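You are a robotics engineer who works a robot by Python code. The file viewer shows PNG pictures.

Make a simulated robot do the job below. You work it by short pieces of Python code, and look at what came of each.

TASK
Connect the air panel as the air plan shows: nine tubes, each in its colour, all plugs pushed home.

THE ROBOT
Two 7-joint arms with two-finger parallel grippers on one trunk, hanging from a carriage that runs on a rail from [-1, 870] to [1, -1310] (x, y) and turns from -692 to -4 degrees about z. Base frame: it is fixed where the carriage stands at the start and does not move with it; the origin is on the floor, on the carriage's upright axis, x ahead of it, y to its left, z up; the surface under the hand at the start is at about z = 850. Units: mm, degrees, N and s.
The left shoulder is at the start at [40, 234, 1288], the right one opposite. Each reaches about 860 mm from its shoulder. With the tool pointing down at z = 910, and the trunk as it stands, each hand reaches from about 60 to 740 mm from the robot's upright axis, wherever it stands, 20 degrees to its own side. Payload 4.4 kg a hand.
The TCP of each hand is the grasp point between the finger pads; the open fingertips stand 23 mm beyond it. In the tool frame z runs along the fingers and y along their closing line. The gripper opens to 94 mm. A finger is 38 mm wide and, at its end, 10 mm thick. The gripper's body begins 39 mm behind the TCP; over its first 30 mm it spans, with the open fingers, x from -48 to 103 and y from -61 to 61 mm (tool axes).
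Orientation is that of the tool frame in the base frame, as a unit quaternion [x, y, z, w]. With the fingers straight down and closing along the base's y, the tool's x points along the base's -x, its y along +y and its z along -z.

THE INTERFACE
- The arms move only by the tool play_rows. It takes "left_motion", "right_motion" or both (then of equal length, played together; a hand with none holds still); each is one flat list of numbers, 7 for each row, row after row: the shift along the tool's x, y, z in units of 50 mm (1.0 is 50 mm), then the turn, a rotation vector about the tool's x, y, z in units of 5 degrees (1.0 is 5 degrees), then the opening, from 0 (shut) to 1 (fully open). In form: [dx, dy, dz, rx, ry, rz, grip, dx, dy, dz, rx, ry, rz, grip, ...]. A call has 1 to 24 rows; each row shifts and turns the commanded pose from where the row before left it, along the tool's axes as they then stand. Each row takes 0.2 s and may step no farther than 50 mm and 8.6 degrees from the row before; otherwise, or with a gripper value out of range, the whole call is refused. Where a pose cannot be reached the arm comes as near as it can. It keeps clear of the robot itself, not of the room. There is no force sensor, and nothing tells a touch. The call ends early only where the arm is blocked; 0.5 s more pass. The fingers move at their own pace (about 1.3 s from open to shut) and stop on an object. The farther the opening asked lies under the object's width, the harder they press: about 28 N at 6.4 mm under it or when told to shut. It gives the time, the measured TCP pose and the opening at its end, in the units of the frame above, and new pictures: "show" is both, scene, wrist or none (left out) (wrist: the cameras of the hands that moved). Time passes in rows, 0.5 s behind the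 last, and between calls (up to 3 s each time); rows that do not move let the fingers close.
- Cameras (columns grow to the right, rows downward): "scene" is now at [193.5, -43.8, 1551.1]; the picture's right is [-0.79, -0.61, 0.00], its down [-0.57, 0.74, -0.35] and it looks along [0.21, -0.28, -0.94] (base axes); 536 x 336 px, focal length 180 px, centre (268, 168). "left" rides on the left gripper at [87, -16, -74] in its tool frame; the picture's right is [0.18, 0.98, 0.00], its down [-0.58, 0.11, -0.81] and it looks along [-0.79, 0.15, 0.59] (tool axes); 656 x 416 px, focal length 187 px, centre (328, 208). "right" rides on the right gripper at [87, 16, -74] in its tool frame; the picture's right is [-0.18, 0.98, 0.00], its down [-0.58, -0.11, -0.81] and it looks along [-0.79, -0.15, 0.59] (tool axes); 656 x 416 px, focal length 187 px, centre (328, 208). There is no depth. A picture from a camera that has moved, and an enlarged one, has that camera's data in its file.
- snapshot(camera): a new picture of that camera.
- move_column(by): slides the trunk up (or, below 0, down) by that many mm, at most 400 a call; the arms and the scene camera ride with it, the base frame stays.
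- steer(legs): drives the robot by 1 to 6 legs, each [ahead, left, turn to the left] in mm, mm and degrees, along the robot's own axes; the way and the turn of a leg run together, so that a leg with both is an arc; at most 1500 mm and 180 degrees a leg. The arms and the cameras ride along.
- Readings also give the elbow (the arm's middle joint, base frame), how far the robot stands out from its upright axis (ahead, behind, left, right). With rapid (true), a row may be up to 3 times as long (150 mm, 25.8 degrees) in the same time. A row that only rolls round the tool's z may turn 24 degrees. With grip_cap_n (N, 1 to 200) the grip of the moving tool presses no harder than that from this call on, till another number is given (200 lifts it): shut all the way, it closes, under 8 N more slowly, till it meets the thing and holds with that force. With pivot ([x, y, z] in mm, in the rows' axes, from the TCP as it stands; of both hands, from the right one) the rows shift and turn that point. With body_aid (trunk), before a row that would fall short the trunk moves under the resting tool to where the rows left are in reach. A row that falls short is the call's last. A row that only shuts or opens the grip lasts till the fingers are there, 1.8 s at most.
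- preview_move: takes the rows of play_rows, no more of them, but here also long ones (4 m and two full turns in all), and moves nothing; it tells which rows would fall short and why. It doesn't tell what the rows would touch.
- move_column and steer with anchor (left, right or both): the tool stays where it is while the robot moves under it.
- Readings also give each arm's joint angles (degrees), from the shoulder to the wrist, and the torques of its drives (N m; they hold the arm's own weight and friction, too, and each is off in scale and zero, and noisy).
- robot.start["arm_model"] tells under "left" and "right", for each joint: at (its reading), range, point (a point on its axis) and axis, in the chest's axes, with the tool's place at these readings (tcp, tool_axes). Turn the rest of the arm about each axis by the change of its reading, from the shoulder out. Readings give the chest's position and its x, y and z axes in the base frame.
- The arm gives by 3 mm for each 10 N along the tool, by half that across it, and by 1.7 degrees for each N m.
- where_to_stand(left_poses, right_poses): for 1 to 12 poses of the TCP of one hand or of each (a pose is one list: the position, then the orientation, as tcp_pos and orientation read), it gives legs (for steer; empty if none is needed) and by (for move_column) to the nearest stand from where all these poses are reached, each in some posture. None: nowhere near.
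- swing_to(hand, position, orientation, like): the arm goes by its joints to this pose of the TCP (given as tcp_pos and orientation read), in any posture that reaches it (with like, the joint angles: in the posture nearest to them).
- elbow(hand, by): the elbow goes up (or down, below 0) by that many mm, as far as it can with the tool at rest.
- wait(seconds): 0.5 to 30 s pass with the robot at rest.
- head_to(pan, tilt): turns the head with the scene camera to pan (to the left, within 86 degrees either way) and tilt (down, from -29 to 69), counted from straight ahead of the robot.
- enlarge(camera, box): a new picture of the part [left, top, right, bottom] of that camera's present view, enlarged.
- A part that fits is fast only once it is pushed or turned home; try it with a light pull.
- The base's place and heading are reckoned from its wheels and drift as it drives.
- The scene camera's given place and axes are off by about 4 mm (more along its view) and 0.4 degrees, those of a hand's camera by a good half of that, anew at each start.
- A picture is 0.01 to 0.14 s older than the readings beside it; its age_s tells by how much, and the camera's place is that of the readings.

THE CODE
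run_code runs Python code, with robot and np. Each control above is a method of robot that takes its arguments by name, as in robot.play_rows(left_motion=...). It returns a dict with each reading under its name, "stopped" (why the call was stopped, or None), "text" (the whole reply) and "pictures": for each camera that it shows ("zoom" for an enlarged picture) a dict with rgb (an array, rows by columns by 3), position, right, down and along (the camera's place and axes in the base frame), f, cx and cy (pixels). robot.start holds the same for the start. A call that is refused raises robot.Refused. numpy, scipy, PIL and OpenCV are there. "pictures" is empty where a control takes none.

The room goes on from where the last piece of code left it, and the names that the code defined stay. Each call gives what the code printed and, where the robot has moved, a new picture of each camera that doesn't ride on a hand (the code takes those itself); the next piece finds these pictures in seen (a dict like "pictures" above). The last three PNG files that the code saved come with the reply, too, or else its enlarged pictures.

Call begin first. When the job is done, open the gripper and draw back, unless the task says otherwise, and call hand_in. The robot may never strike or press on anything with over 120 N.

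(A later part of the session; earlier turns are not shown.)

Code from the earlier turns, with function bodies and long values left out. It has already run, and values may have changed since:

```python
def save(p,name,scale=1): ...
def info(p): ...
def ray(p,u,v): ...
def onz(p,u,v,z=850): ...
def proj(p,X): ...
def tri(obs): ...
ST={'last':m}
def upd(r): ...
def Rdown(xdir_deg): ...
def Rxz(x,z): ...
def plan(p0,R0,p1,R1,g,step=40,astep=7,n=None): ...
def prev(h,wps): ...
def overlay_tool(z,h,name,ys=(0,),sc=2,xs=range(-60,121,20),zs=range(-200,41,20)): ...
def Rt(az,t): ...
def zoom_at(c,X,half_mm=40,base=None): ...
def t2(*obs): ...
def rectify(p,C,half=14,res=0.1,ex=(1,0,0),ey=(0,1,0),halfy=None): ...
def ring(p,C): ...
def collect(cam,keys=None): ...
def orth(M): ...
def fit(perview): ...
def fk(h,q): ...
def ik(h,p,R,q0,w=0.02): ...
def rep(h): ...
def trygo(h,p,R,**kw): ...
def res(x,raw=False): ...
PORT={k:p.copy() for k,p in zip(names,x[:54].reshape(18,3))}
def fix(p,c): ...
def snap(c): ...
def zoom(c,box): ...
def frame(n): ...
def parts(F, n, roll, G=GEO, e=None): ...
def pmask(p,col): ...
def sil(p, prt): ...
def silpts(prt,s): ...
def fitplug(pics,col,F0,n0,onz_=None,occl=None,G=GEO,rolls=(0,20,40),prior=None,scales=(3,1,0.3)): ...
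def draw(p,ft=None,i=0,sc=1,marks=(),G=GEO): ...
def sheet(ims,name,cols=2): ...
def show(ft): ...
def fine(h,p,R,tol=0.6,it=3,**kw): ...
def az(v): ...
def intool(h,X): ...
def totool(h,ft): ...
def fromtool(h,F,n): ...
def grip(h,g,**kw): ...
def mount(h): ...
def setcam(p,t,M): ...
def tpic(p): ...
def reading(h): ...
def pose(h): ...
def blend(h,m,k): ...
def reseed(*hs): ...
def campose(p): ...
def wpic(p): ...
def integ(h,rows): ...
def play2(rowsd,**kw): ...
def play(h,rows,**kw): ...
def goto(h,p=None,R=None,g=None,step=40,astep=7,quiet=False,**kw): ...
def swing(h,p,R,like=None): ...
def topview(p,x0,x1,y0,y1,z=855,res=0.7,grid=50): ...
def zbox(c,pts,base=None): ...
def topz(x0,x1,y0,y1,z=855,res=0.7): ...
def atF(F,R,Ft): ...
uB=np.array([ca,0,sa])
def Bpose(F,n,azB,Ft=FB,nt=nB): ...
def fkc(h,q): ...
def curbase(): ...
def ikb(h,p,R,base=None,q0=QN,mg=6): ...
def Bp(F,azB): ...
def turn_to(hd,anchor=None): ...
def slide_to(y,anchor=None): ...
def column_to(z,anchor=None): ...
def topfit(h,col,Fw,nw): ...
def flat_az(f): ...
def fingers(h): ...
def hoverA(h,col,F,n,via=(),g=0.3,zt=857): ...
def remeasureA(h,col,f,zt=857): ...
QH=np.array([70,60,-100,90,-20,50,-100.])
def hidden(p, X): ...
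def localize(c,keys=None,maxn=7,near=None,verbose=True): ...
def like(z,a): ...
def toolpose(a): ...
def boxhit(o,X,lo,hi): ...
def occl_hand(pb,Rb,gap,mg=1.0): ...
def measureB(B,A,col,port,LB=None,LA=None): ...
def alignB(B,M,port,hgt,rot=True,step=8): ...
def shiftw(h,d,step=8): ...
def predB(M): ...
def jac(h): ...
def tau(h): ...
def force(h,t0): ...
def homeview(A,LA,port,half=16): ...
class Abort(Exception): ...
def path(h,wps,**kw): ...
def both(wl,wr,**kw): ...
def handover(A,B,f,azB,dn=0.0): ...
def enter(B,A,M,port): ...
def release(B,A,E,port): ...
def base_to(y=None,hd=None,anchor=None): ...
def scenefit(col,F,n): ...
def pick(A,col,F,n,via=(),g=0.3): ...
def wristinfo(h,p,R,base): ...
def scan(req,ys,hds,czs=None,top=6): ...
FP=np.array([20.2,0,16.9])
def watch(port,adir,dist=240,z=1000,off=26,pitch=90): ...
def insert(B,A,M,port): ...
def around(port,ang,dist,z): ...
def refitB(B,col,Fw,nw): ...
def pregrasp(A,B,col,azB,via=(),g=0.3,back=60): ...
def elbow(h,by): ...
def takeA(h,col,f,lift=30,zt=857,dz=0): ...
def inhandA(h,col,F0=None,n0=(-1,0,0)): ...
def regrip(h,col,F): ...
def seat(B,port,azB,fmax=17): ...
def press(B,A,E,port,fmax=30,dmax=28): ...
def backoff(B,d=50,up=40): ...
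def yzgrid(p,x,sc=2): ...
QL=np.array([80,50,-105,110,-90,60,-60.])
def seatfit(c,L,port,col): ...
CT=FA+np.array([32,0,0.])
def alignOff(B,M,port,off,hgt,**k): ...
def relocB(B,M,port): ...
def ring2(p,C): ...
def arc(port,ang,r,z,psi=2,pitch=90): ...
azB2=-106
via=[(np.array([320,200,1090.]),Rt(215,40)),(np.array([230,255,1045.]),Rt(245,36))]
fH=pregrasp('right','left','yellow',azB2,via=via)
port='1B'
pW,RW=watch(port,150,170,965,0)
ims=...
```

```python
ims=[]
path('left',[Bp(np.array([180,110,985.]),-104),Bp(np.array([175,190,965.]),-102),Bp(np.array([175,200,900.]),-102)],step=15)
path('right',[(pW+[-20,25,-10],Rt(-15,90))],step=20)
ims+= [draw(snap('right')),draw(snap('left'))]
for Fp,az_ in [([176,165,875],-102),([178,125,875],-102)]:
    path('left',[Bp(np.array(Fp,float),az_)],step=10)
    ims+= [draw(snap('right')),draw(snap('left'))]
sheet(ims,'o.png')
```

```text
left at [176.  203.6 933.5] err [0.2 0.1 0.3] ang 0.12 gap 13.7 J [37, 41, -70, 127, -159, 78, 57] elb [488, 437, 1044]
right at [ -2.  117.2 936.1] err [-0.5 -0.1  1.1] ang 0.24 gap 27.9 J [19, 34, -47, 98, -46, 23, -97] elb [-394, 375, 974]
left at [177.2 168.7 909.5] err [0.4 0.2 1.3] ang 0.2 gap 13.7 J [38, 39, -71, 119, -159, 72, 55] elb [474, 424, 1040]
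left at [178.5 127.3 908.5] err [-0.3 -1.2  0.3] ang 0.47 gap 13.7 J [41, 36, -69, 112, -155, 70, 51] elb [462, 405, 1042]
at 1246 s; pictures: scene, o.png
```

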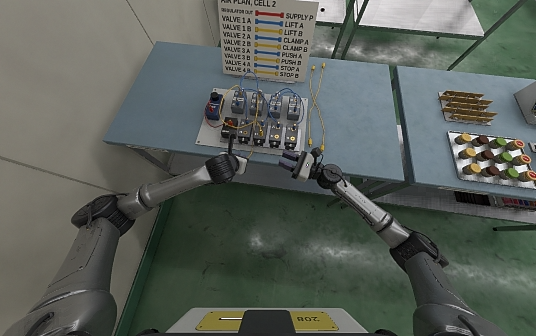

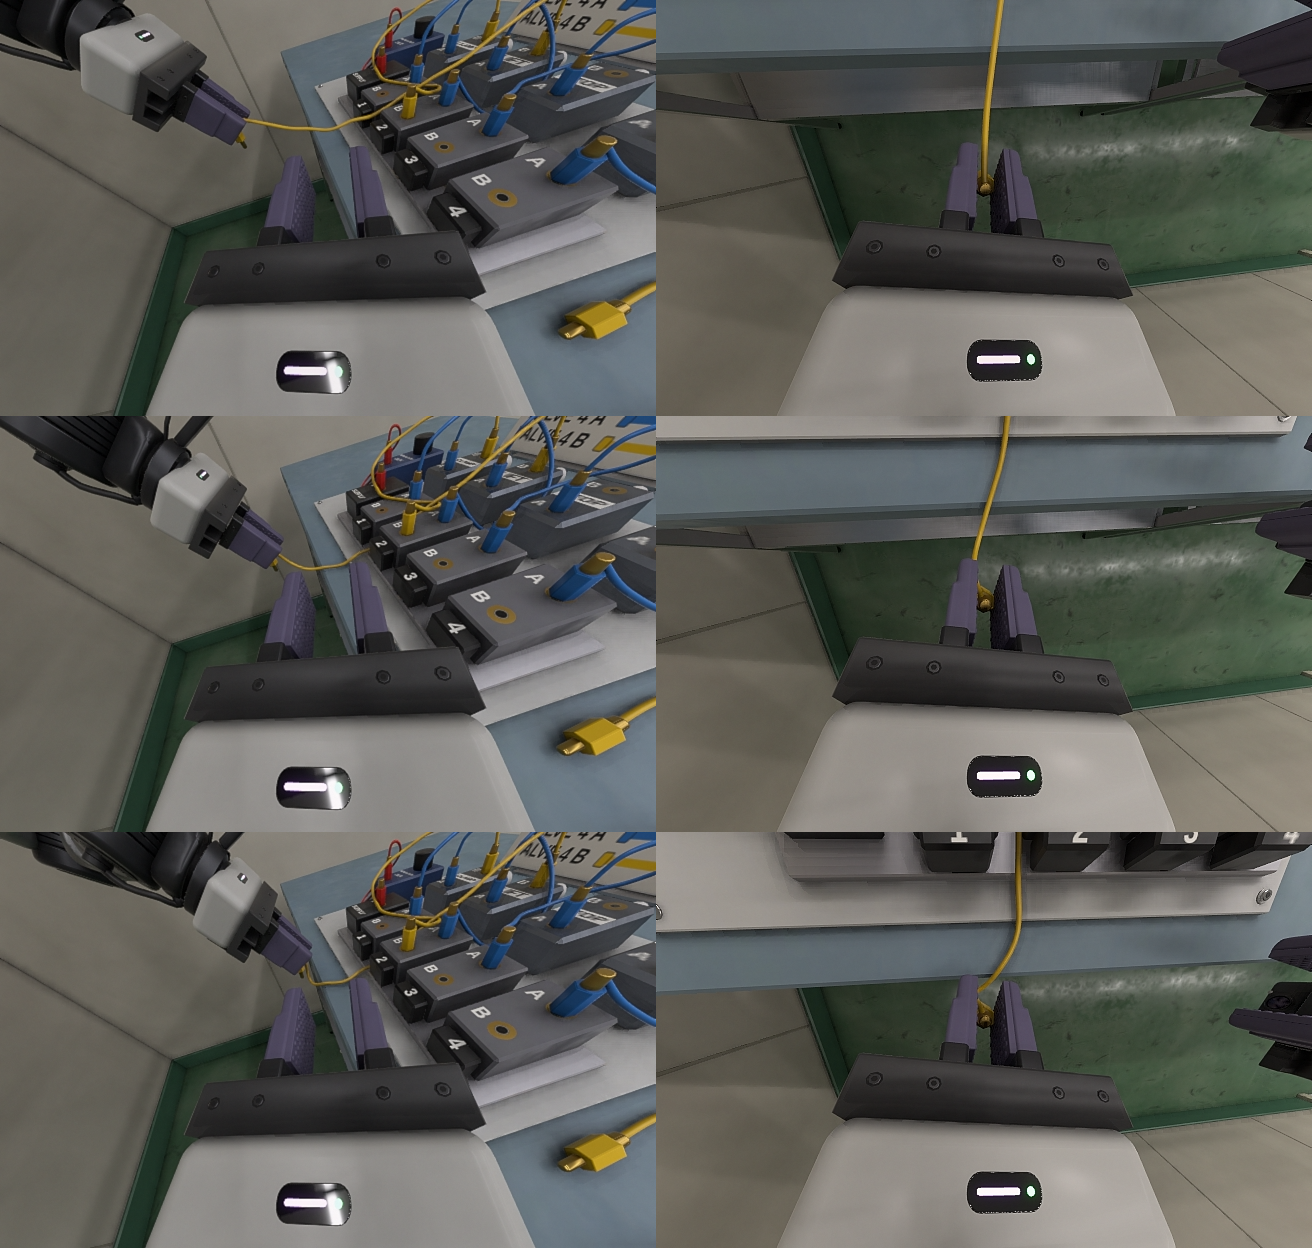

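```python
path('left',[Bp(np.array([175,190,900.]),-102),Bp(np.array([172,175,1010.]),-106)],step=15)
path('right',[(np.array([-200,190,1000.]),Rt(-15,90))],step=30)
W=[([120,130,1060],-108),([20,50,1090],-108),([-50,-90,1090],-110),([60,-95,1050],-115),([150,-75,990],-115),([181,-1,915],-110)]
qL=np.array(ST['last']['left_joint angles'])
o=scan([('left',*Bp(np.array(F_,float),a_),QL) for F_,a_ in W],[480,520,560,600],[-100,-90,-82,-70],top=5)
sheet([draw(snap('right')),draw(snap('left'))],'o.png')
```

```text
left at [ 172.4  179.  1044.1] err [-0.6  0.5  0.9] ang 0.19 gap 13.7 J [50, 40, -64, 132, -143, 87, 53] elb [492, 386, 1092]
right at [-201.   189.3 1002.1] err [-1.  -0.7  2.1] ang 0.27 gap 27.9 J [-10, 59, -17, 116, -27, 36, -105] elb [-543, 493, 1072]
20 [ 600.  -90. 1274.] [  92.   43. -101.  131. -130.   72.   78.] [  97.   25. -101.  109. -121.   68.   75.] [  95.    7. -103.   69. -107.   56.   51.] [  92.   22. -103.   77. -108.   49.   40.] [  86.   34. -103.   84. -113.   44.   38.] [  78.   41. -104.   98. -134.   45.   57.]
18 [ 560.  -82. 1274.] [  92.   35. -102.  132. -131.   72.   79.] [  97.   17. -101.  110. -121.   68.   77.] [  96.   -1. -102.   70. -108.   56.   53.] [  92.   14. -103.   79. -109.   50.   42.] [  86.   26. -103.   86. -115.   45.   39.] [  77.   34. -105.   99. -135.   47.   57.]
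17 [ 600.  -82. 1274.] [  93.   34. -103.  124. -128.   67.   75.] [  97.   15. -101.  102. -119.   65.   71.] [  95.   -6. -103.   57. -102.   53.   43.] [  91.   10. -102.   67. -103.   48.   32.] [  86.   21. -104.   75. -107.   43.   31.] [  78.   30. -104.   90. -129.   44.   51.]
10 [ 480.  -70. 1274.] [  91.   24. -101.  137. -132.   75.   83.] [  97.    6. -100.  117. -123.   70.   81.] [  97.  -10. -101.   79. -111.   58.   59.] [  92.    5. -103.   88. -113.   51.   48.] [  86.   18. -103.   94. -120.   48.   44.] [  76.   26. -105.  106. -139.   51.   58.]
10 [ 520.  -70. 1274.] [  92.   23. -101.  130. -130.   71.   78.] [  97.    5. -100.  109. -120.   67.   75.] [  96.  -13. -102.   68. -106.   55.   51.] [  92.    1. -103.   77. -107.   49.   40.] [  85.   14. -102.   84. -114.   46.   36.] [  77.   23. -105.   97. -134.   48.   53.]
at 1251 s; pictures: scene, o.png
```

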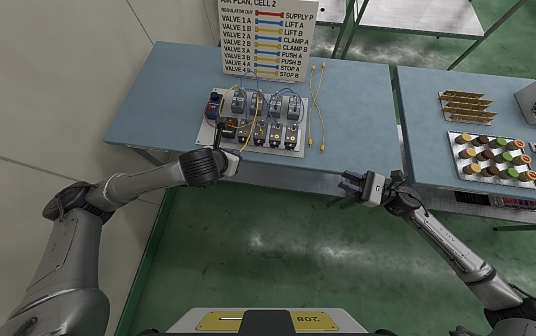

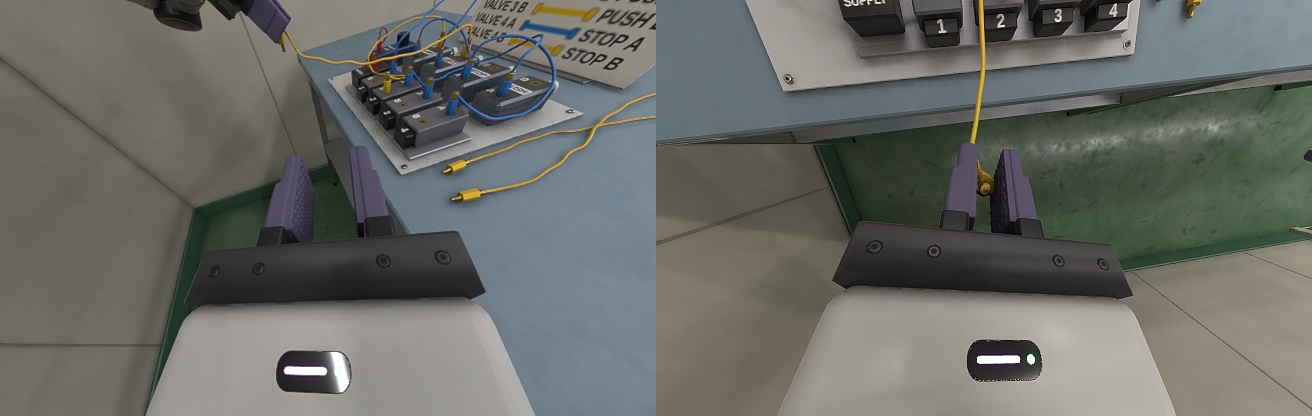

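```python
base_to(None,-87,anchor='both')
path('left',[Bp(np.array(F_,float),a_) for F_,a_ in [([120,135,1060],-108),([10,60,1090],-108),([-80,-60,1090],-108),([-70,-115,1070],-108)]],step=20)
sheet([draw(snap('right')),draw(snap('left')),draw(zoom_at('right',[60,-90,970],130)),draw(zoom_at('scene',[60,-90,950],130))],'o.png')
```

```text
turn [ 602.3  -87.  1274. ] None [172.2, 178.8, 1042.8] [-199.3, 188.6, 998.8]
left at [ -68.8 -111.7 1104.3] err [ 0.1 -0.2  1.1] ang 0.18 gap 13.7 J [74, -6, -64, 51, -137, 70, 32] elb [182, 210, 1191]
at 1258 s; pictures: scene, o.png
```

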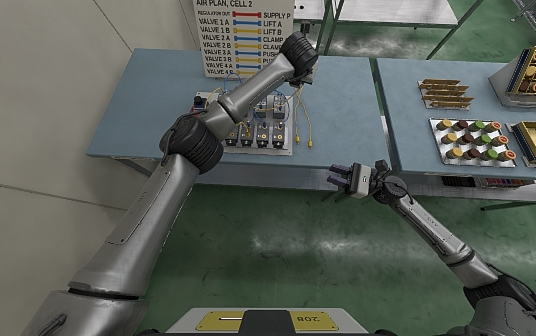

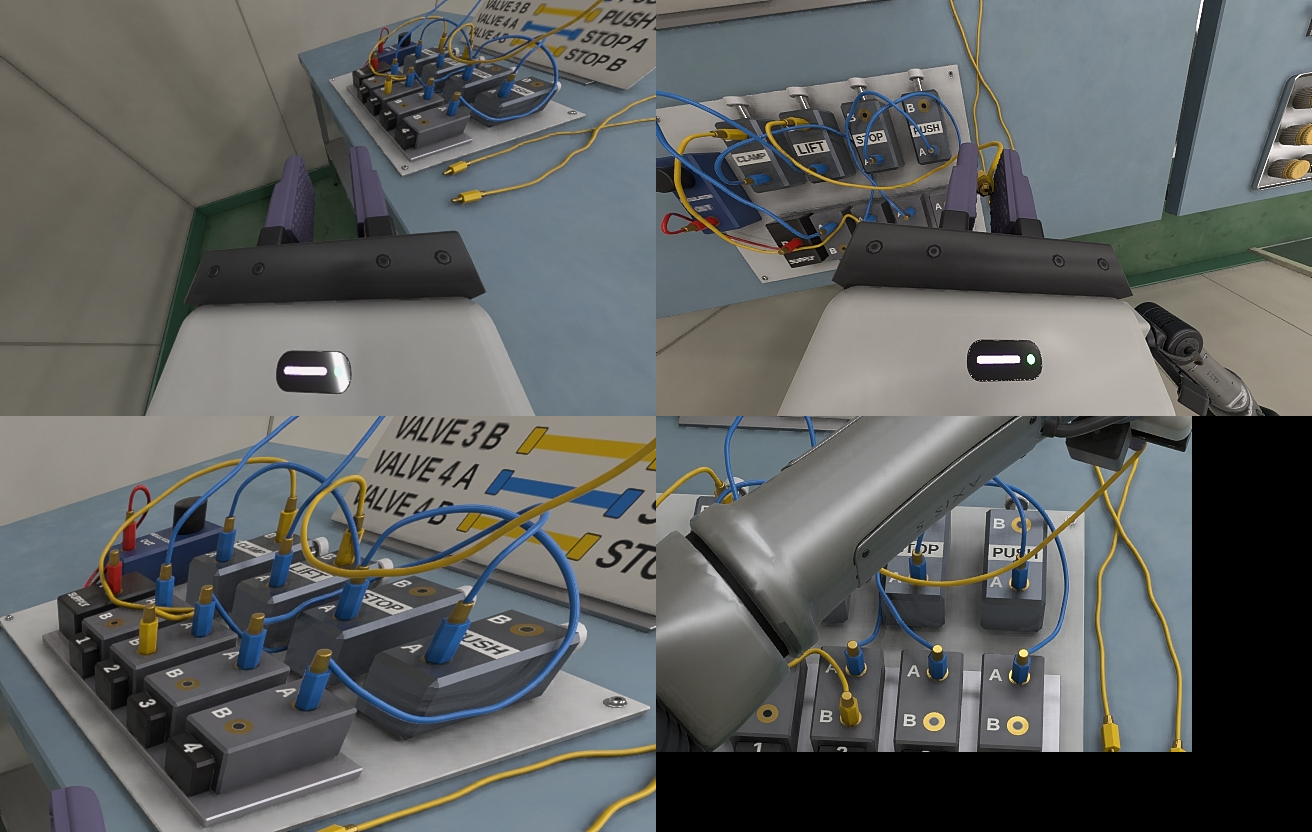

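```python
ims=[]
for F_,a_ in [([-30,-90,1000],-110),([50,-85,990],-115),([120,-75,985],-125)]:
    path('left',[Bp(np.array(F_,float),a_)],step=12)
    ims+=[draw(zoom_at('right',[50,-90,950],110)),draw(snap('left'))]
sheet(ims,'o.png')
```

```text
left at [ -28.4  -86.  1032.6] err [ 0.4  0.6 -0.6] ang 0.19 gap 13.7 J [66, 2, -67, 64, -139, 67, 34] elb [241, 226, 1136]
left at [  51.1  -82.2 1024. ] err [-0.4 -0.5  0.8] ang 0.12 gap 13.7 J [64, 13, -65, 72, -133, 66, 25] elb [314, 235, 1125]
left at [ 122.8  -72.1 1019.4] err [ 0.7 -0.1  1.2] ang 0.22 gap 13.7 J [62, 23, -63, 77, -122, 62, 9] elb [379, 260, 1125]
at 1263 s; pictures: scene, o.png
```

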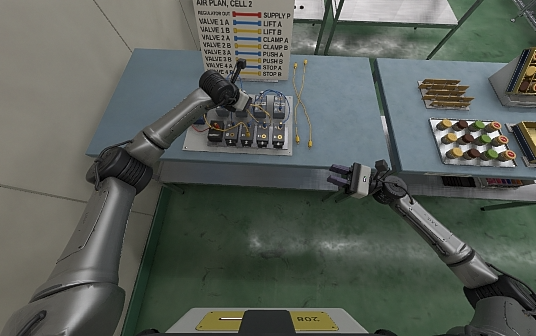

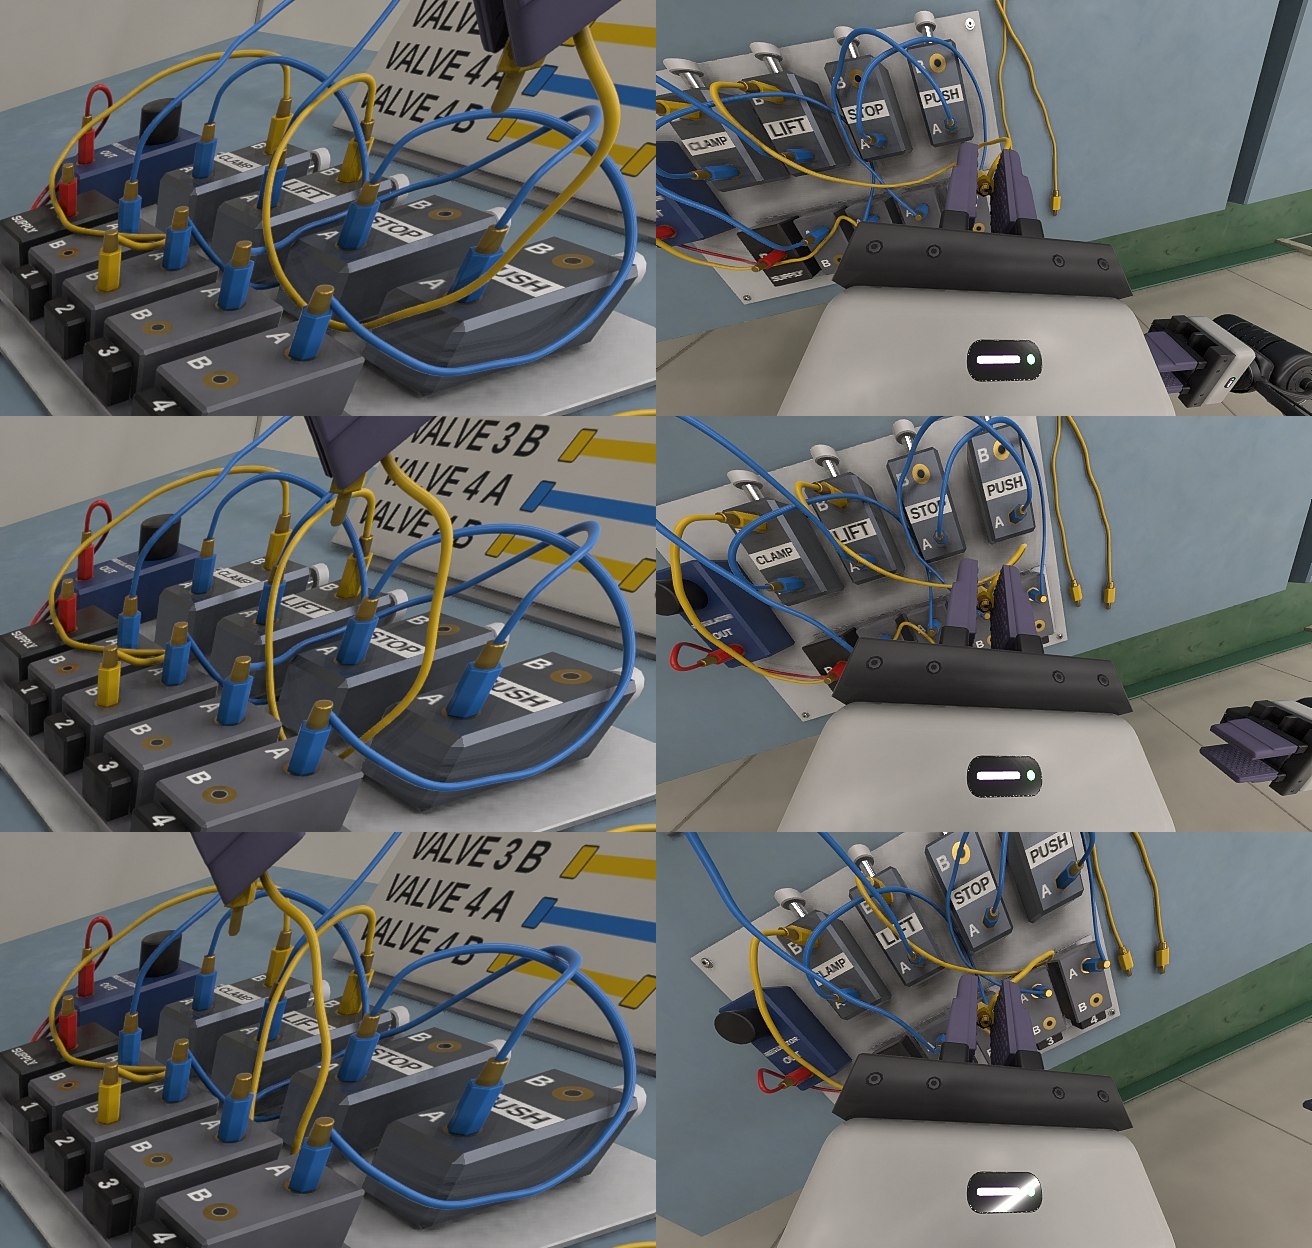

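```python
ims=[]
for F_,a_ in [([152,-42,970],-128),([175,-5,950],-130),([184,6,925],-130)]:
    path('left',[Bp(np.array(F_,float),a_)],step=12)
ims+=[draw(zoom_at('right',[110,-60,940],90)),draw(snap('left'))]
pW,RW=watch('1B',148,170,965,0)
path('right',[(pW+[-60,30,20],RW),(pW,RW)],step=30)
M=measureB('left','right','yellow','1B')
sheet(ims+[draw(snap('right')),draw(M['za'],M['f'],marks=[PORT['1B']])],'o.png')
```

```text
left at [ 155.9  -39.4 1003.3] err [ 1.7 -0.3  0.1] ang 0.17 gap 13.7 J [59, 30, -63, 85, -121, 61, 7] elb [417, 286, 1110]
left at [178.2  -2.6 984.3] err [ 0.9 -0.4  1.1] ang 0.31 gap 13.7 J [55, 36, -63, 92, -120, 60, 6] elb [449, 315, 1101]
left at [185.6  10.3 956.9] err [-0.7  1.5 -1.3] ang 0.25 gap 13.7 J [52, 38, -64, 93, -122, 57, 6] elb [460, 329, 1096]
right at [ 20.7  99.4 948. ] err [-1.1  1.5  3. ] ang 0.3 gap 27.9 J [24, 27, -56, 98, -53, 2, -91] elb [-374, 382, 971]
localize left ['3B', '4B'] corr [ 1.14  0.42 -0.04 -0.02 -0.02  0.03] res 0.0
localize right ['1B', '3B', '4B', 'SB', 'PB'] corr [ 0.15  1.9  -1.29  0.02  0.09 -0.09] res 0.05
plug {'F': array([184.49,   5.93, 922.78]), 'n': array([ 0.018,  0.019, -1.   ]), 'roll': -39.0, 'rms': 0.328, 'N': [55]}
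 in tool [-16.5  -0.   31.3] alpha 36.5  tip-port [ 4.16  7.46 13.67] F-port [ 3.92  7.21 26.67]
at 1270 s; pictures: scene, o.png
```

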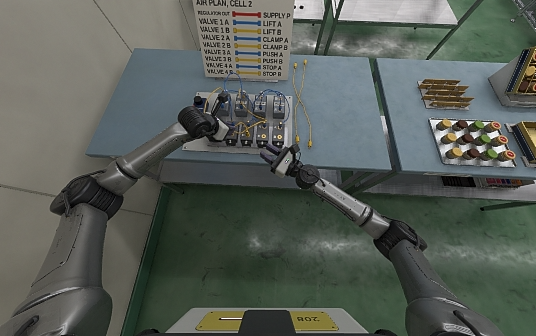

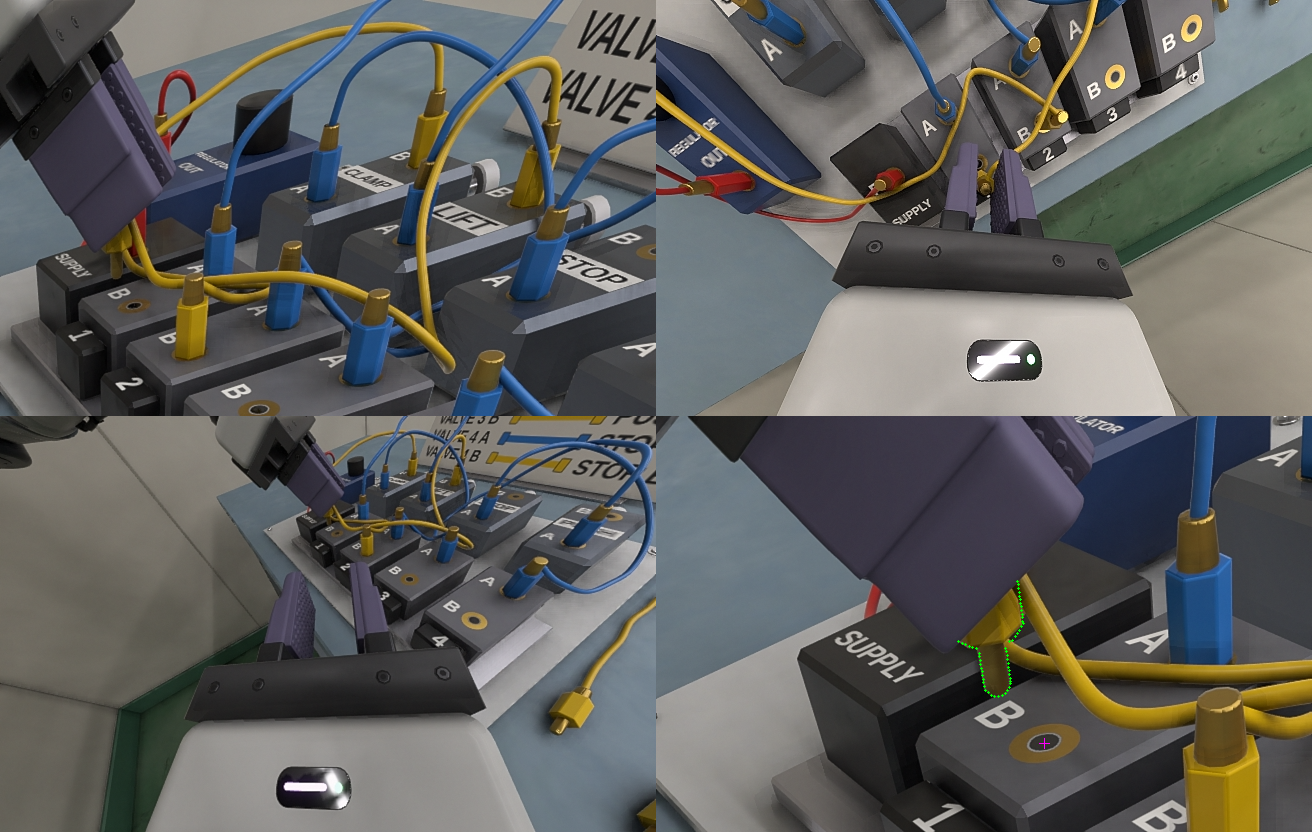

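```python
alignB('left',M,'1B',7,rot=False)
M=measureB('left','right','yellow','1B')
sheet([draw(M['za']),draw(M['za'],M['f'],marks=[PORT['1B']]),draw(snap('left')),draw(zoom_at('left',PORT['1B']+[0,0,20],35))],'o.png')
```

```text
localize left ['3B', '4B'] corr [ 1.42  0.82 -0.11 -0.03 -0.05  0.02] res 0.010000000000000002
localize right ['1B', '3B', '4B', 'SB', 'PB'] corr [ 0.34  1.84 -0.92  0.04  0.1  -0.08] res 0.08000000000000002
plug {'F': array([180.88,  -1.61, 916.8 ]), 'n': array([ 0.011,  0.009, -1.   ]), 'roll': -27.6, 'rms': 0.334, 'N': [52]}
 in tool [-16.5  -0.   31.1] alpha 35.9  tip-port [ 0.45 -0.2   7.69] F-port [ 0.31 -0.32 20.69]
at 1270 s; pictures: scene, o.png
```

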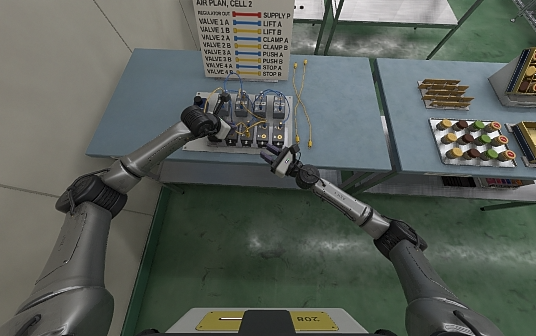

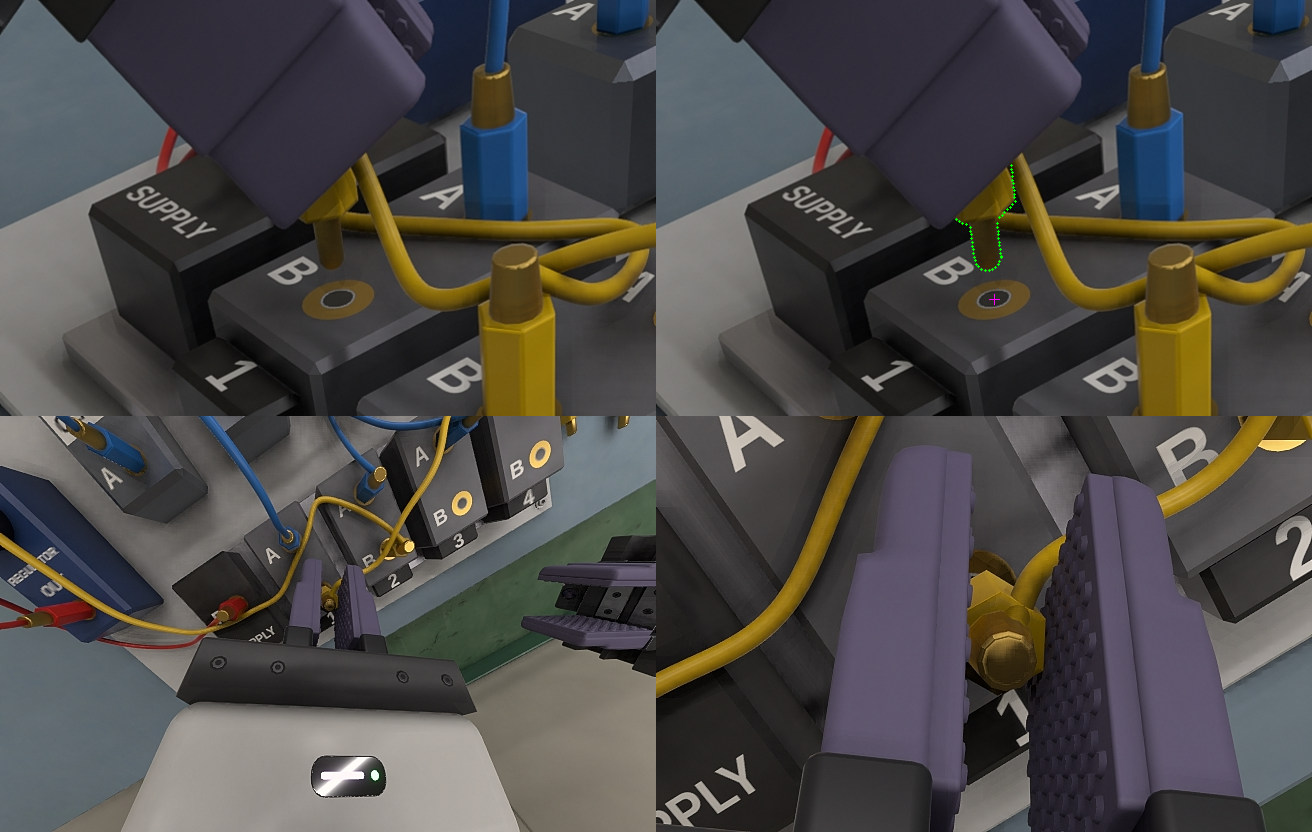

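```python
insert('left','right',M,'1B')
```

```text
localize left ['3B', '4B'] corr [ 1.06  1.63 -0.26 -0.08 -0.11  0.  ] res 0.010000000000000002
tip-port [0.58 0.75 3.95] n [ 0.003 -0.001 -1.   ]
after 8 mm: dz -4.7 F [0.4 0.1 2.9]
press [(5, -9.0, 7.2), (8, -10.7, 9.7), (11, -14.4, 9.9), (13, -14.8, 12.3), (15, -14.8, 17.0), (17, -14.8, 20.7)]
pull [(0.0, 4.7), (0.0, 1.9), (0.0, -1.0), (0.0, -2.7), (0.0, -7.5)]
last press 0.0 [-0.1  7.  18.7]
relaxed [-0.2  0.1  6. ]
left gap 25.8 None
left at [214.2  40.3 966.7] err [-0.7 -0.  -3.8] ang 0.19 gap 25.8 J [49, 44, -62, 101, -122, 56, 7] elb [489, 357, 1099]
at 1284 s; pictures: scene, o.png
```

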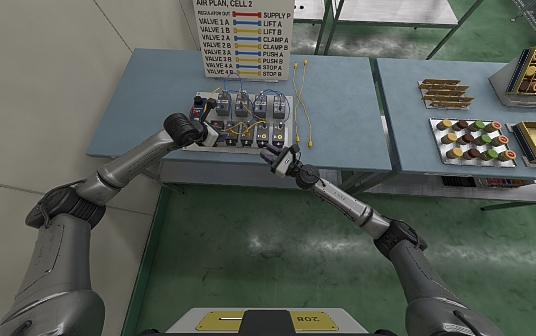

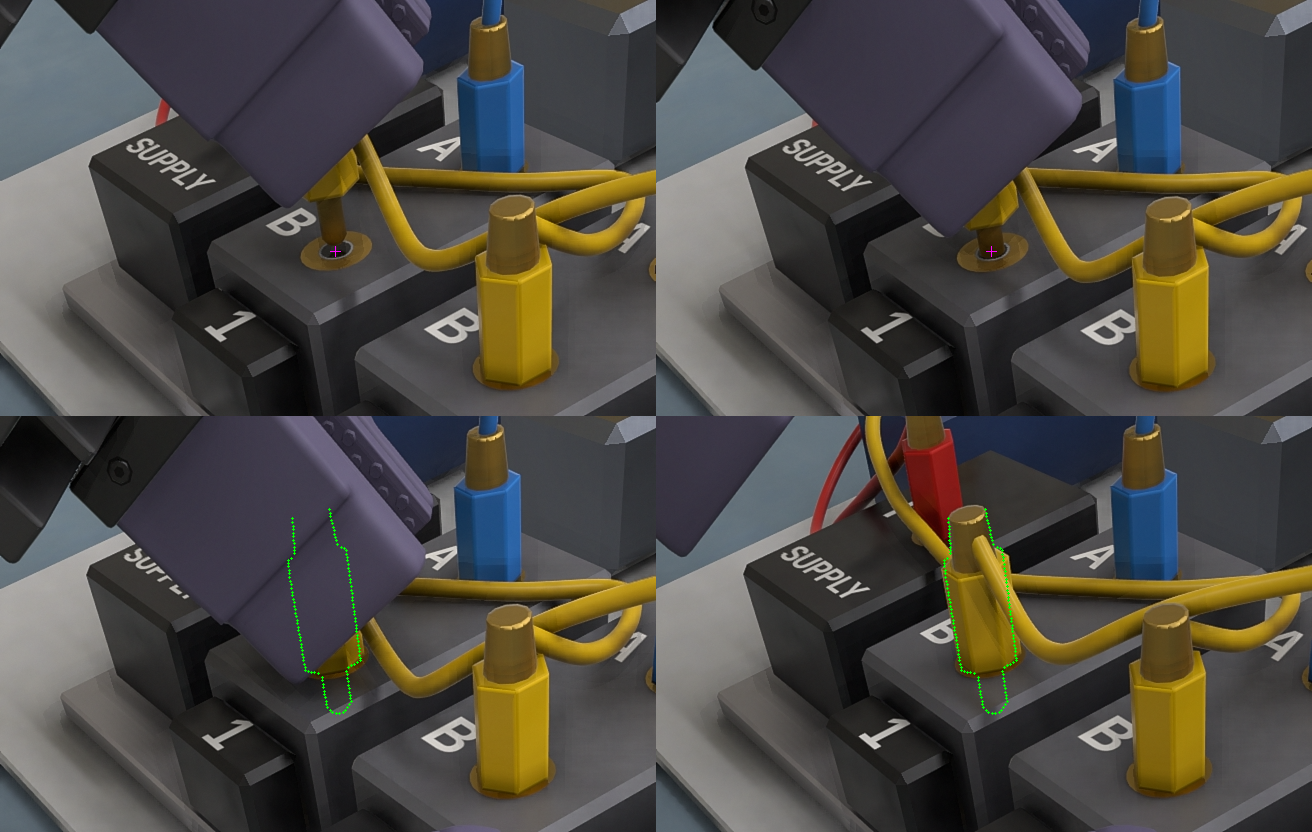

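```python
path('left',[(np.array([260,100,1080.]),Rt(-130,35))],step=40)
path('right',[(np.array([-80,150,1020.]),Rt(-35,80))],step=40)
fN,zN=scenefit('yellow',(-151,14),(np.cos(np.radians(88)),np.sin(np.radians(88))))
Rp=Rdown(az(-fN['n'])); Tp=fN['F']-Rp.apply(FP); print(az(-fN['n']))
C2=np.array([-130,130,1020.]); pH,RH=atF(C2,Rt(0,90),CT); pB,RB=Bp(C2-[0,0,32],-112); pI,RI=Bp(PORT['4B']+[0,0,15],-120)
o=scan([('right',Tp,Rp,QL),('right',*atF([-300,80,1020],Rt(-60,10),CT),QL),('right',pH,RH,QH),('left',pB-RB.apply(uB)*60,RB,QL),('left',pI,RI,QL)],[420,480,540,600],[-125,-115,-105,-95,-85],top=6)
sheet([draw(zN,fN)],'o.png'); topz(-400,420,-560,160,res=0.9).save('t.png')
```

```text
left at [ 259.6  100.  1079.6] err [-0.4  0.  -0.4] ang 0.23 gap 25.8 J [54, 57, -55, 118, -111, 66, 11] elb [547, 398, 1158]
right at [ -77.1  149.3 1020. ] err [ 2.9 -0.7  0. ] ang 0.33 gap 27.9 J [48, 54, -83, 124, -30, -19, -92] elb [-508, 349, 1117]
scene {'F': array([-150.12,   14.2 ,  857.  ]), 'n': array([0.124, 0.992, 0.003]), 'roll': 20.5, 'rms': 0.225, 'N': [112]}
-97.12797830513897
28 [ 600.  -95. 1276.] [  75.   19. -106.   72.  -98.   66.   59.] [  89.   58. -103.  111.  -99.   67.   20.] [  63.   43. -100.   87.    6.   51. -129.] [  82.   10. -104.  117. -140.   84.   98.] [  77.   23. -105.   91. -135.   50.   63.]
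24 [ 600.  -85. 1276.] [  75.   33. -106.   83. -101.   65.   66.] [  88.   74. -103.  119. -102.   68.   22.] [  60.   56. -101.   95.   12.   48. -137.] [  82.    1. -104.  111. -138.   79.   92.] [  77.   10. -105.   81. -130.   47.   54.]
23 [ 540.  -95. 1276.] [  74.   25. -106.   88. -105.   67.   70.] [  88.   65. -103.  123. -103.   68.   25.] [  60.   49. -101.   99.    6.   45. -133.] [  80.    6. -104.  124. -141.   92.  105.] [  76.   26. -105.  103. -143.   57.   72.]
22 [ 600. -105. 1276.] [  74.    4. -106.   59.  -96.   67.   50.] [  89.   43. -103.  102.  -96.   67.   15.] [  64.   30. -100.   78.    1.   55. -123.] [  81.   19. -104.  124. -141.   88.  104.] [  77.   36. -105.  100. -140.   53.   70.]
21 [ 540.  -85. 1276.] [  73.   38. -106.   97. -108.   66.   76.] [  87.   80. -103.  130. -106.   69.   27.] [  57.   61. -102.  106.   13.   43. -143.] [  80.   -2. -104.  119. -141.   87.   99.] [  76.   14. -105.   94. -138.   53.   65.]
17 [ 540. -105. 1276.] [  74.   12. -106.   77. -102.   68.   62.] [  89.   50. -103.  115. -101.   68.   21.] [  62.   37. -101.   91.   -0.   48. -125.] [  78.   14. -104.  130. -142.   98.  110.] [  75.   38. -105.  111. -147.   60.   78.]
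at 1286 s; pictures: scene, o.png, t.png
```

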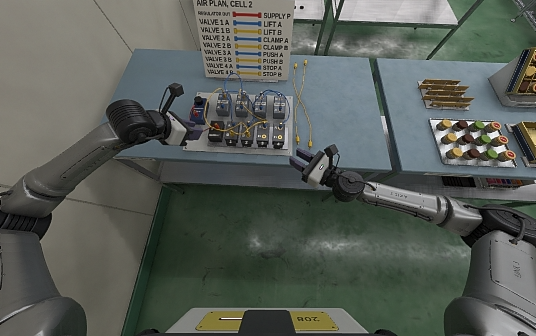

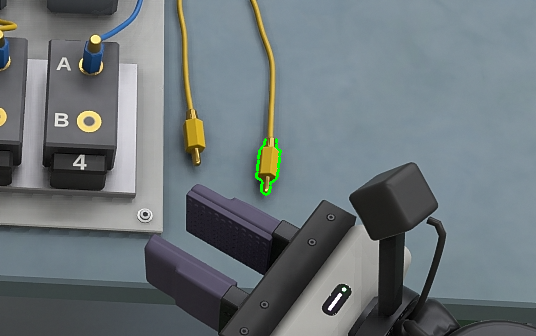

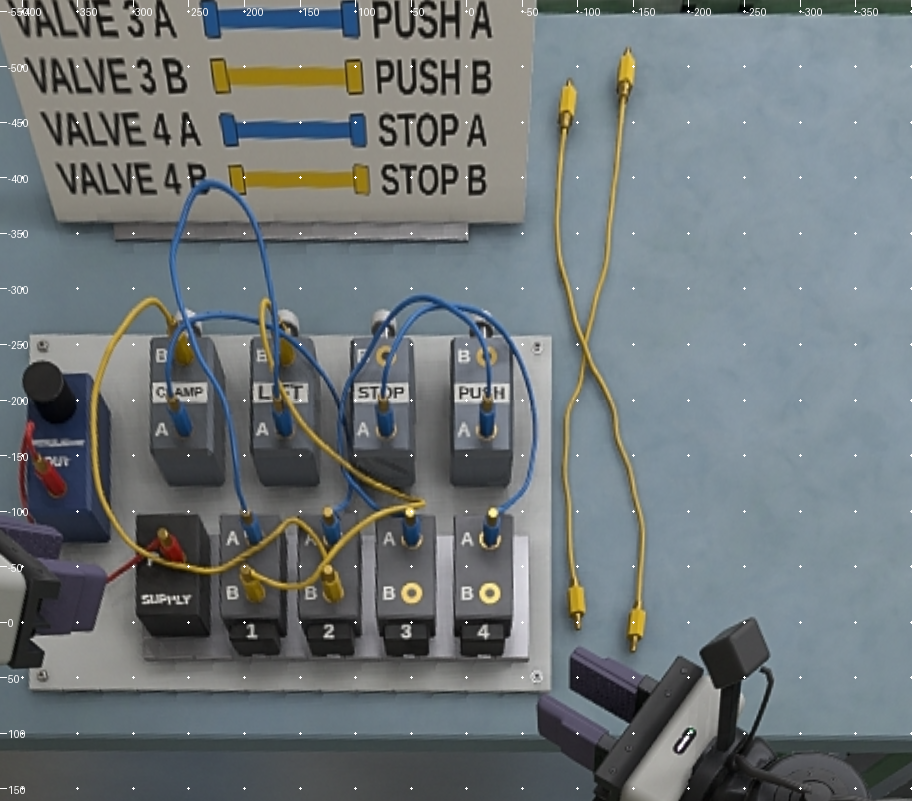

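```python
base_to(None,-95,anchor='both')
tgt=(np.array([-160,70,1030.]),Rt(-90,0))
q=ikb('right',*tgt,q0=np.array([75,19,-106,72,-98,66,59.])); print(q)
if swing('right',*tgt,like=q[0]):
    fA=pick('right','yellow',fN['F'],np.array([0.05,1,0])/np.hypot(0.05,1))
```

```text
turn [ 601.   -95.  1276.5] None [259.6, 101.2, 1080.2] [-77.2, 149.2, 1020.0]
(array([  90.,   29., -104.,   94.,  -91.,   76.,   60.]), 0.0, array([-420.,  253., 1269.]))
right [-159.3, 69.8, 1029.5] [0.708, -0.706, 0.0, -0.001] J [88.4, 29.0, -101.8, 93.8, -92.1, 77.6, 60.2] elb [-420.8, 256.3, 1263.4] gap 27.9 stop None
right at [-150.2   35.1  895.5] err [-1.1  0.7 -0.4] ang 0.39 gap 27.9 J [76, 20, -104, 74, -98, 68, 55] elb [-367, 244, 1183]
hover {'F': array([-150.52,   13.5 ,  856.95]), 'n': array([ 0.121,  0.993, -0.002]), 'roll': 19.0, 'rms': 0.188, 'N': [127]} shift [-0.4 -0.7 -0. ]
right at [-148.5   33.7  883.4] err [-0.4  0.1  0.5] ang 0.29 gap 27.9 J [74, 19, -104, 72, -98, 67, 58] elb [-365, 245, 1176]
remeasure {'F': array([-149.55,   13.74,  856.96]), 'n': array([ 0.122,  0.993, -0.003]), 'roll': 20.7, 'rms': 0.202, 'N': [120]} shift [1.  0.2 0. ]
right at [-148.1   31.7  874.9] err [-1.  -2.1  1. ] ang 0.15 gap 27.9 J [73, 18, -104, 71, -98, 66, 58] elb [-358, 243, 1173]
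z error 0.8
right gap 4.9 None
right at [-148.9   25.2  904.1] err [-0.8 -0.6  0.2] ang 0.15 gap 4.8 J [77, 19, -105, 72, -96, 68, 58] elb [-364, 237, 1188]
inhand A {'F': array([19.2 ,  0.33, 17.35]), 'n': array([-1.   , -0.006, -0.013]), 'roll': 18.5, 'rms': 0.178, 'N': [96]}
at 1297 s; pictures: scene, o.png
```

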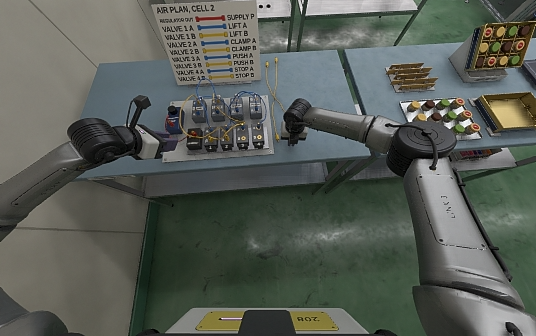

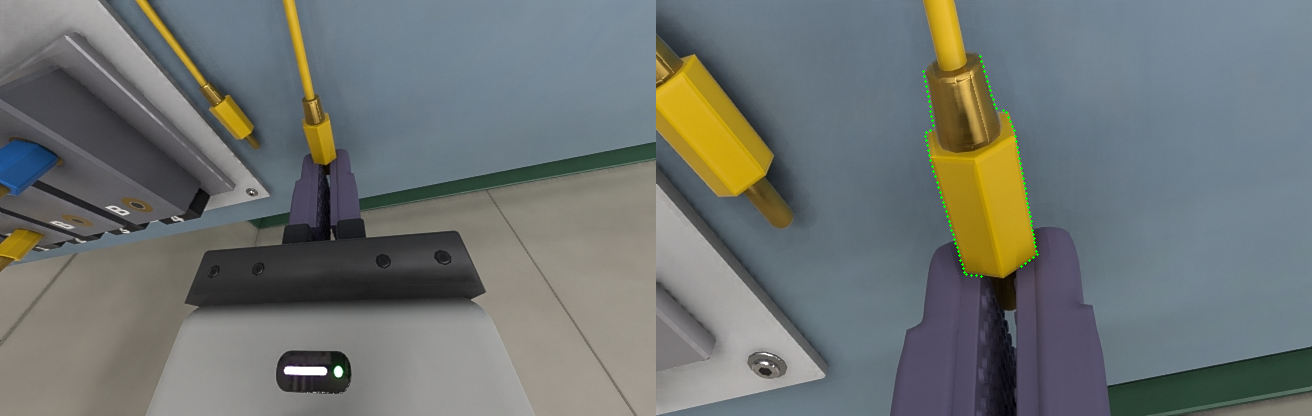

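```python
path('right',[atF([-200,-40,980],Rt(-85,5),CT),atF([-290,-70,1060],Rt(-65,10),CT)],step=15)
i1=topz(-420,60,-560,160,res=1.2)
path('right',[atF([-370,-40,1080],Rt(-58,10),CT)],step=12)
i2=topz(-420,60,-560,160,res=1.2)
sheet([i1,i2,draw(snap('right'))],'o.png',cols=3)
```

```text
right at [-311.4  -21.5 1069.8] err [ 1.5 -0.6  1.9] ang 0.5 gap 4.8 J [89, 38, -98, 77, -90, 72, 8] elb [-476, 291, 1272]
right at [-398.3    7.  1087.1] err [ 0.4  1.  -0.8] ang 0.17 gap 4.8 J [90, 49, -97, 79, -87, 73, -6] elb [-522, 335, 1280]
at 1303 s; pictures: scene, o.png
```

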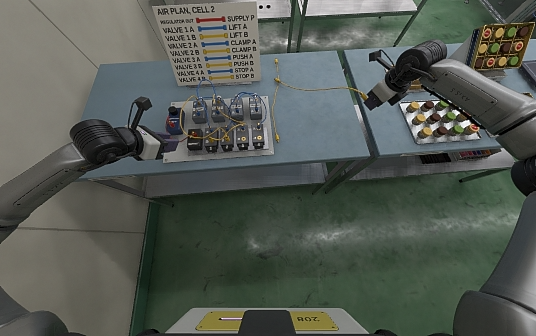

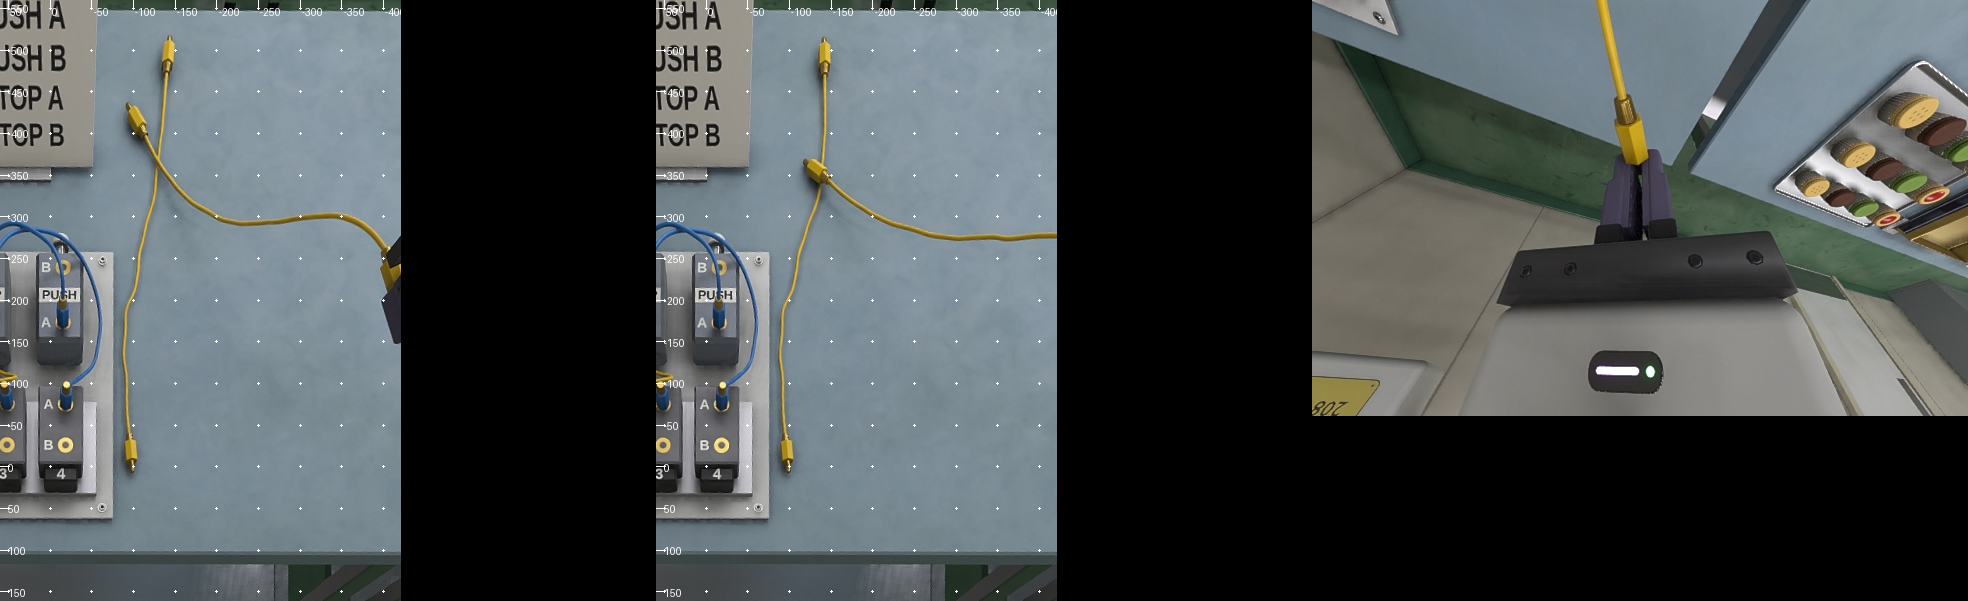

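```python
path('right',[atF([-430,-40,1080],Rt(-50,10),CT),atF([-440,20,1040],Rt(-55,5),CT)],step=12)
i1=topz(-470,10,-560,160,res=1.2)
path('right',[atF([-390,35,960],Rt(-65,0),CT),atF([-350,25,885],Rt(-70,0),CT)],step=12)
i2=topz(-470,10,-560,160,res=1.2)
sheet([i1,i2,draw(snap('right'))],'o.png',cols=3)
```

```text
right at [-469.6   63.4 1051.8] err [ 1.  -0.3 -0.8] ang 0.25 gap 4.8 J [87, 58, -97, 83, -88, 75, -15] elb [-555, 384, 1268]
right at [-366.8   73.7  902. ] err [ 1.  -0.2 -0.2] ang 0.26 gap 4.8 J [74, 45, -102, 82, -98, 65, 14] elb [-506, 332, 1201]
at 1310 s; pictures: scene, o.png
```

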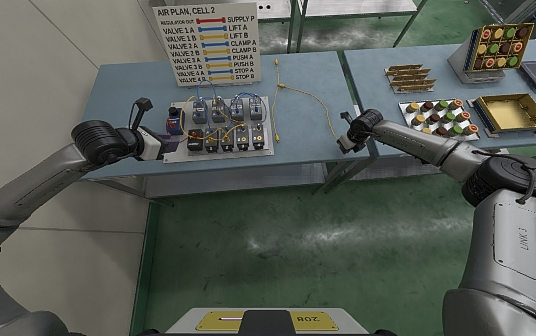

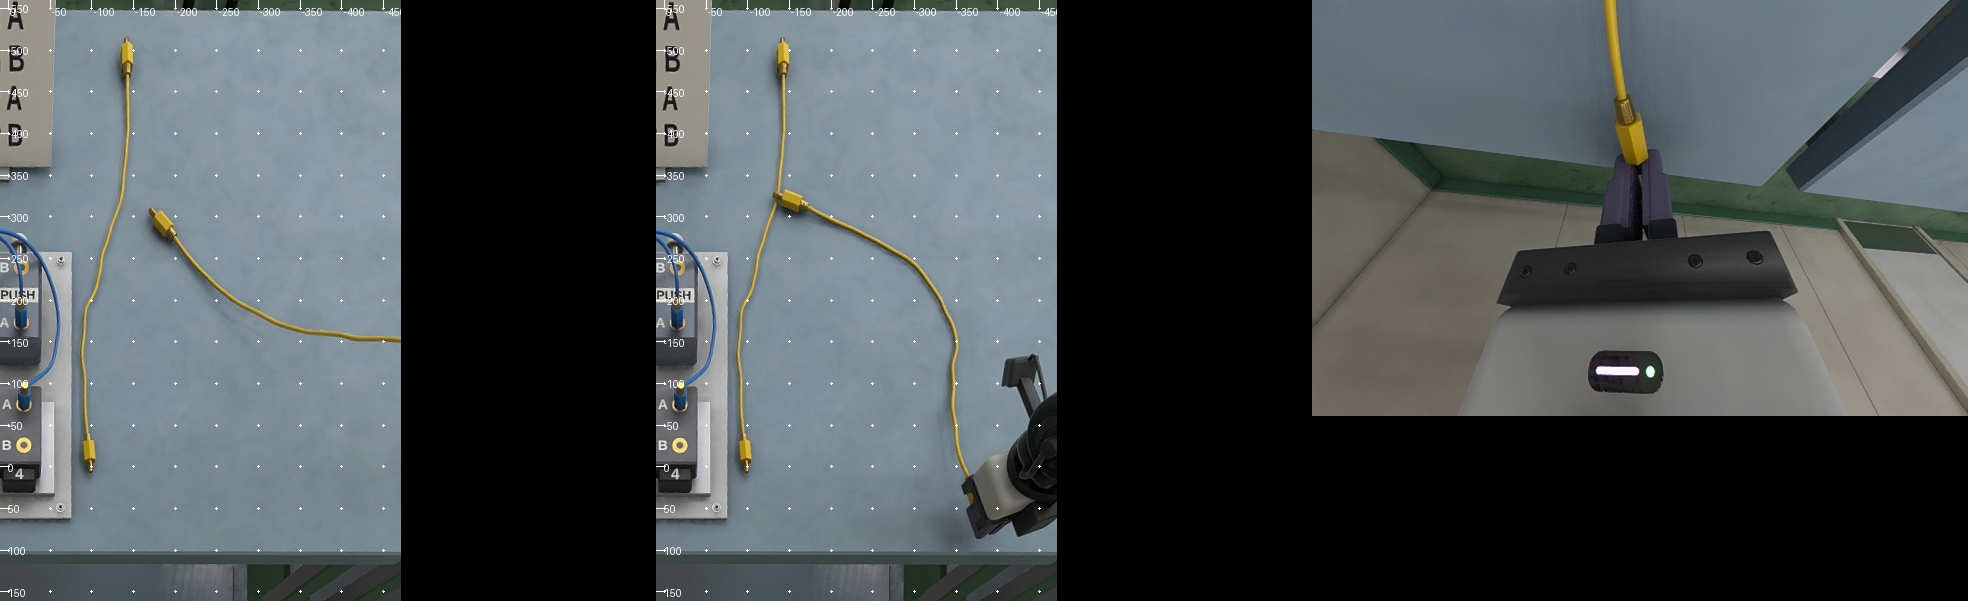

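```python
path('right',[atF([-400,40,1000],Rt(-60,5),CT),atF([-370,110,1030],Rt(-65,5),CT),atF([-300,165,1030],Rt(-78,5),CT)],step=12)
i1=topz(-470,10,-560,160,res=1.2)
path('right',[atF([-350,115,960],Rt(-45,0),CT),atF([-370,60,900],Rt(-25,0),CT),atF([-365,38,872],Rt(-18,0),CT)],step=12)
i2=topz(-470,10,-560,160,res=1.2)
sheet([i1,i2,draw(snap('right'))],'o.png',cols=3)
```

```text
right at [-313.3  217.2 1042.4] err [-2.2  0.1 -0.2] ang 0.24 gap 4.8 J [83, 64, -97, 127, -104, 77, 47] elb [-575, 421, 1256]
right at [-414.5   54.7  888.6] err [-0.   0.6 -0.6] ang 0.49 gap 4.8 J [72, 45, -100, 72, -95, 64, -47] elb [-503, 338, 1195]
at 1322 s; pictures: scene, o.png
```

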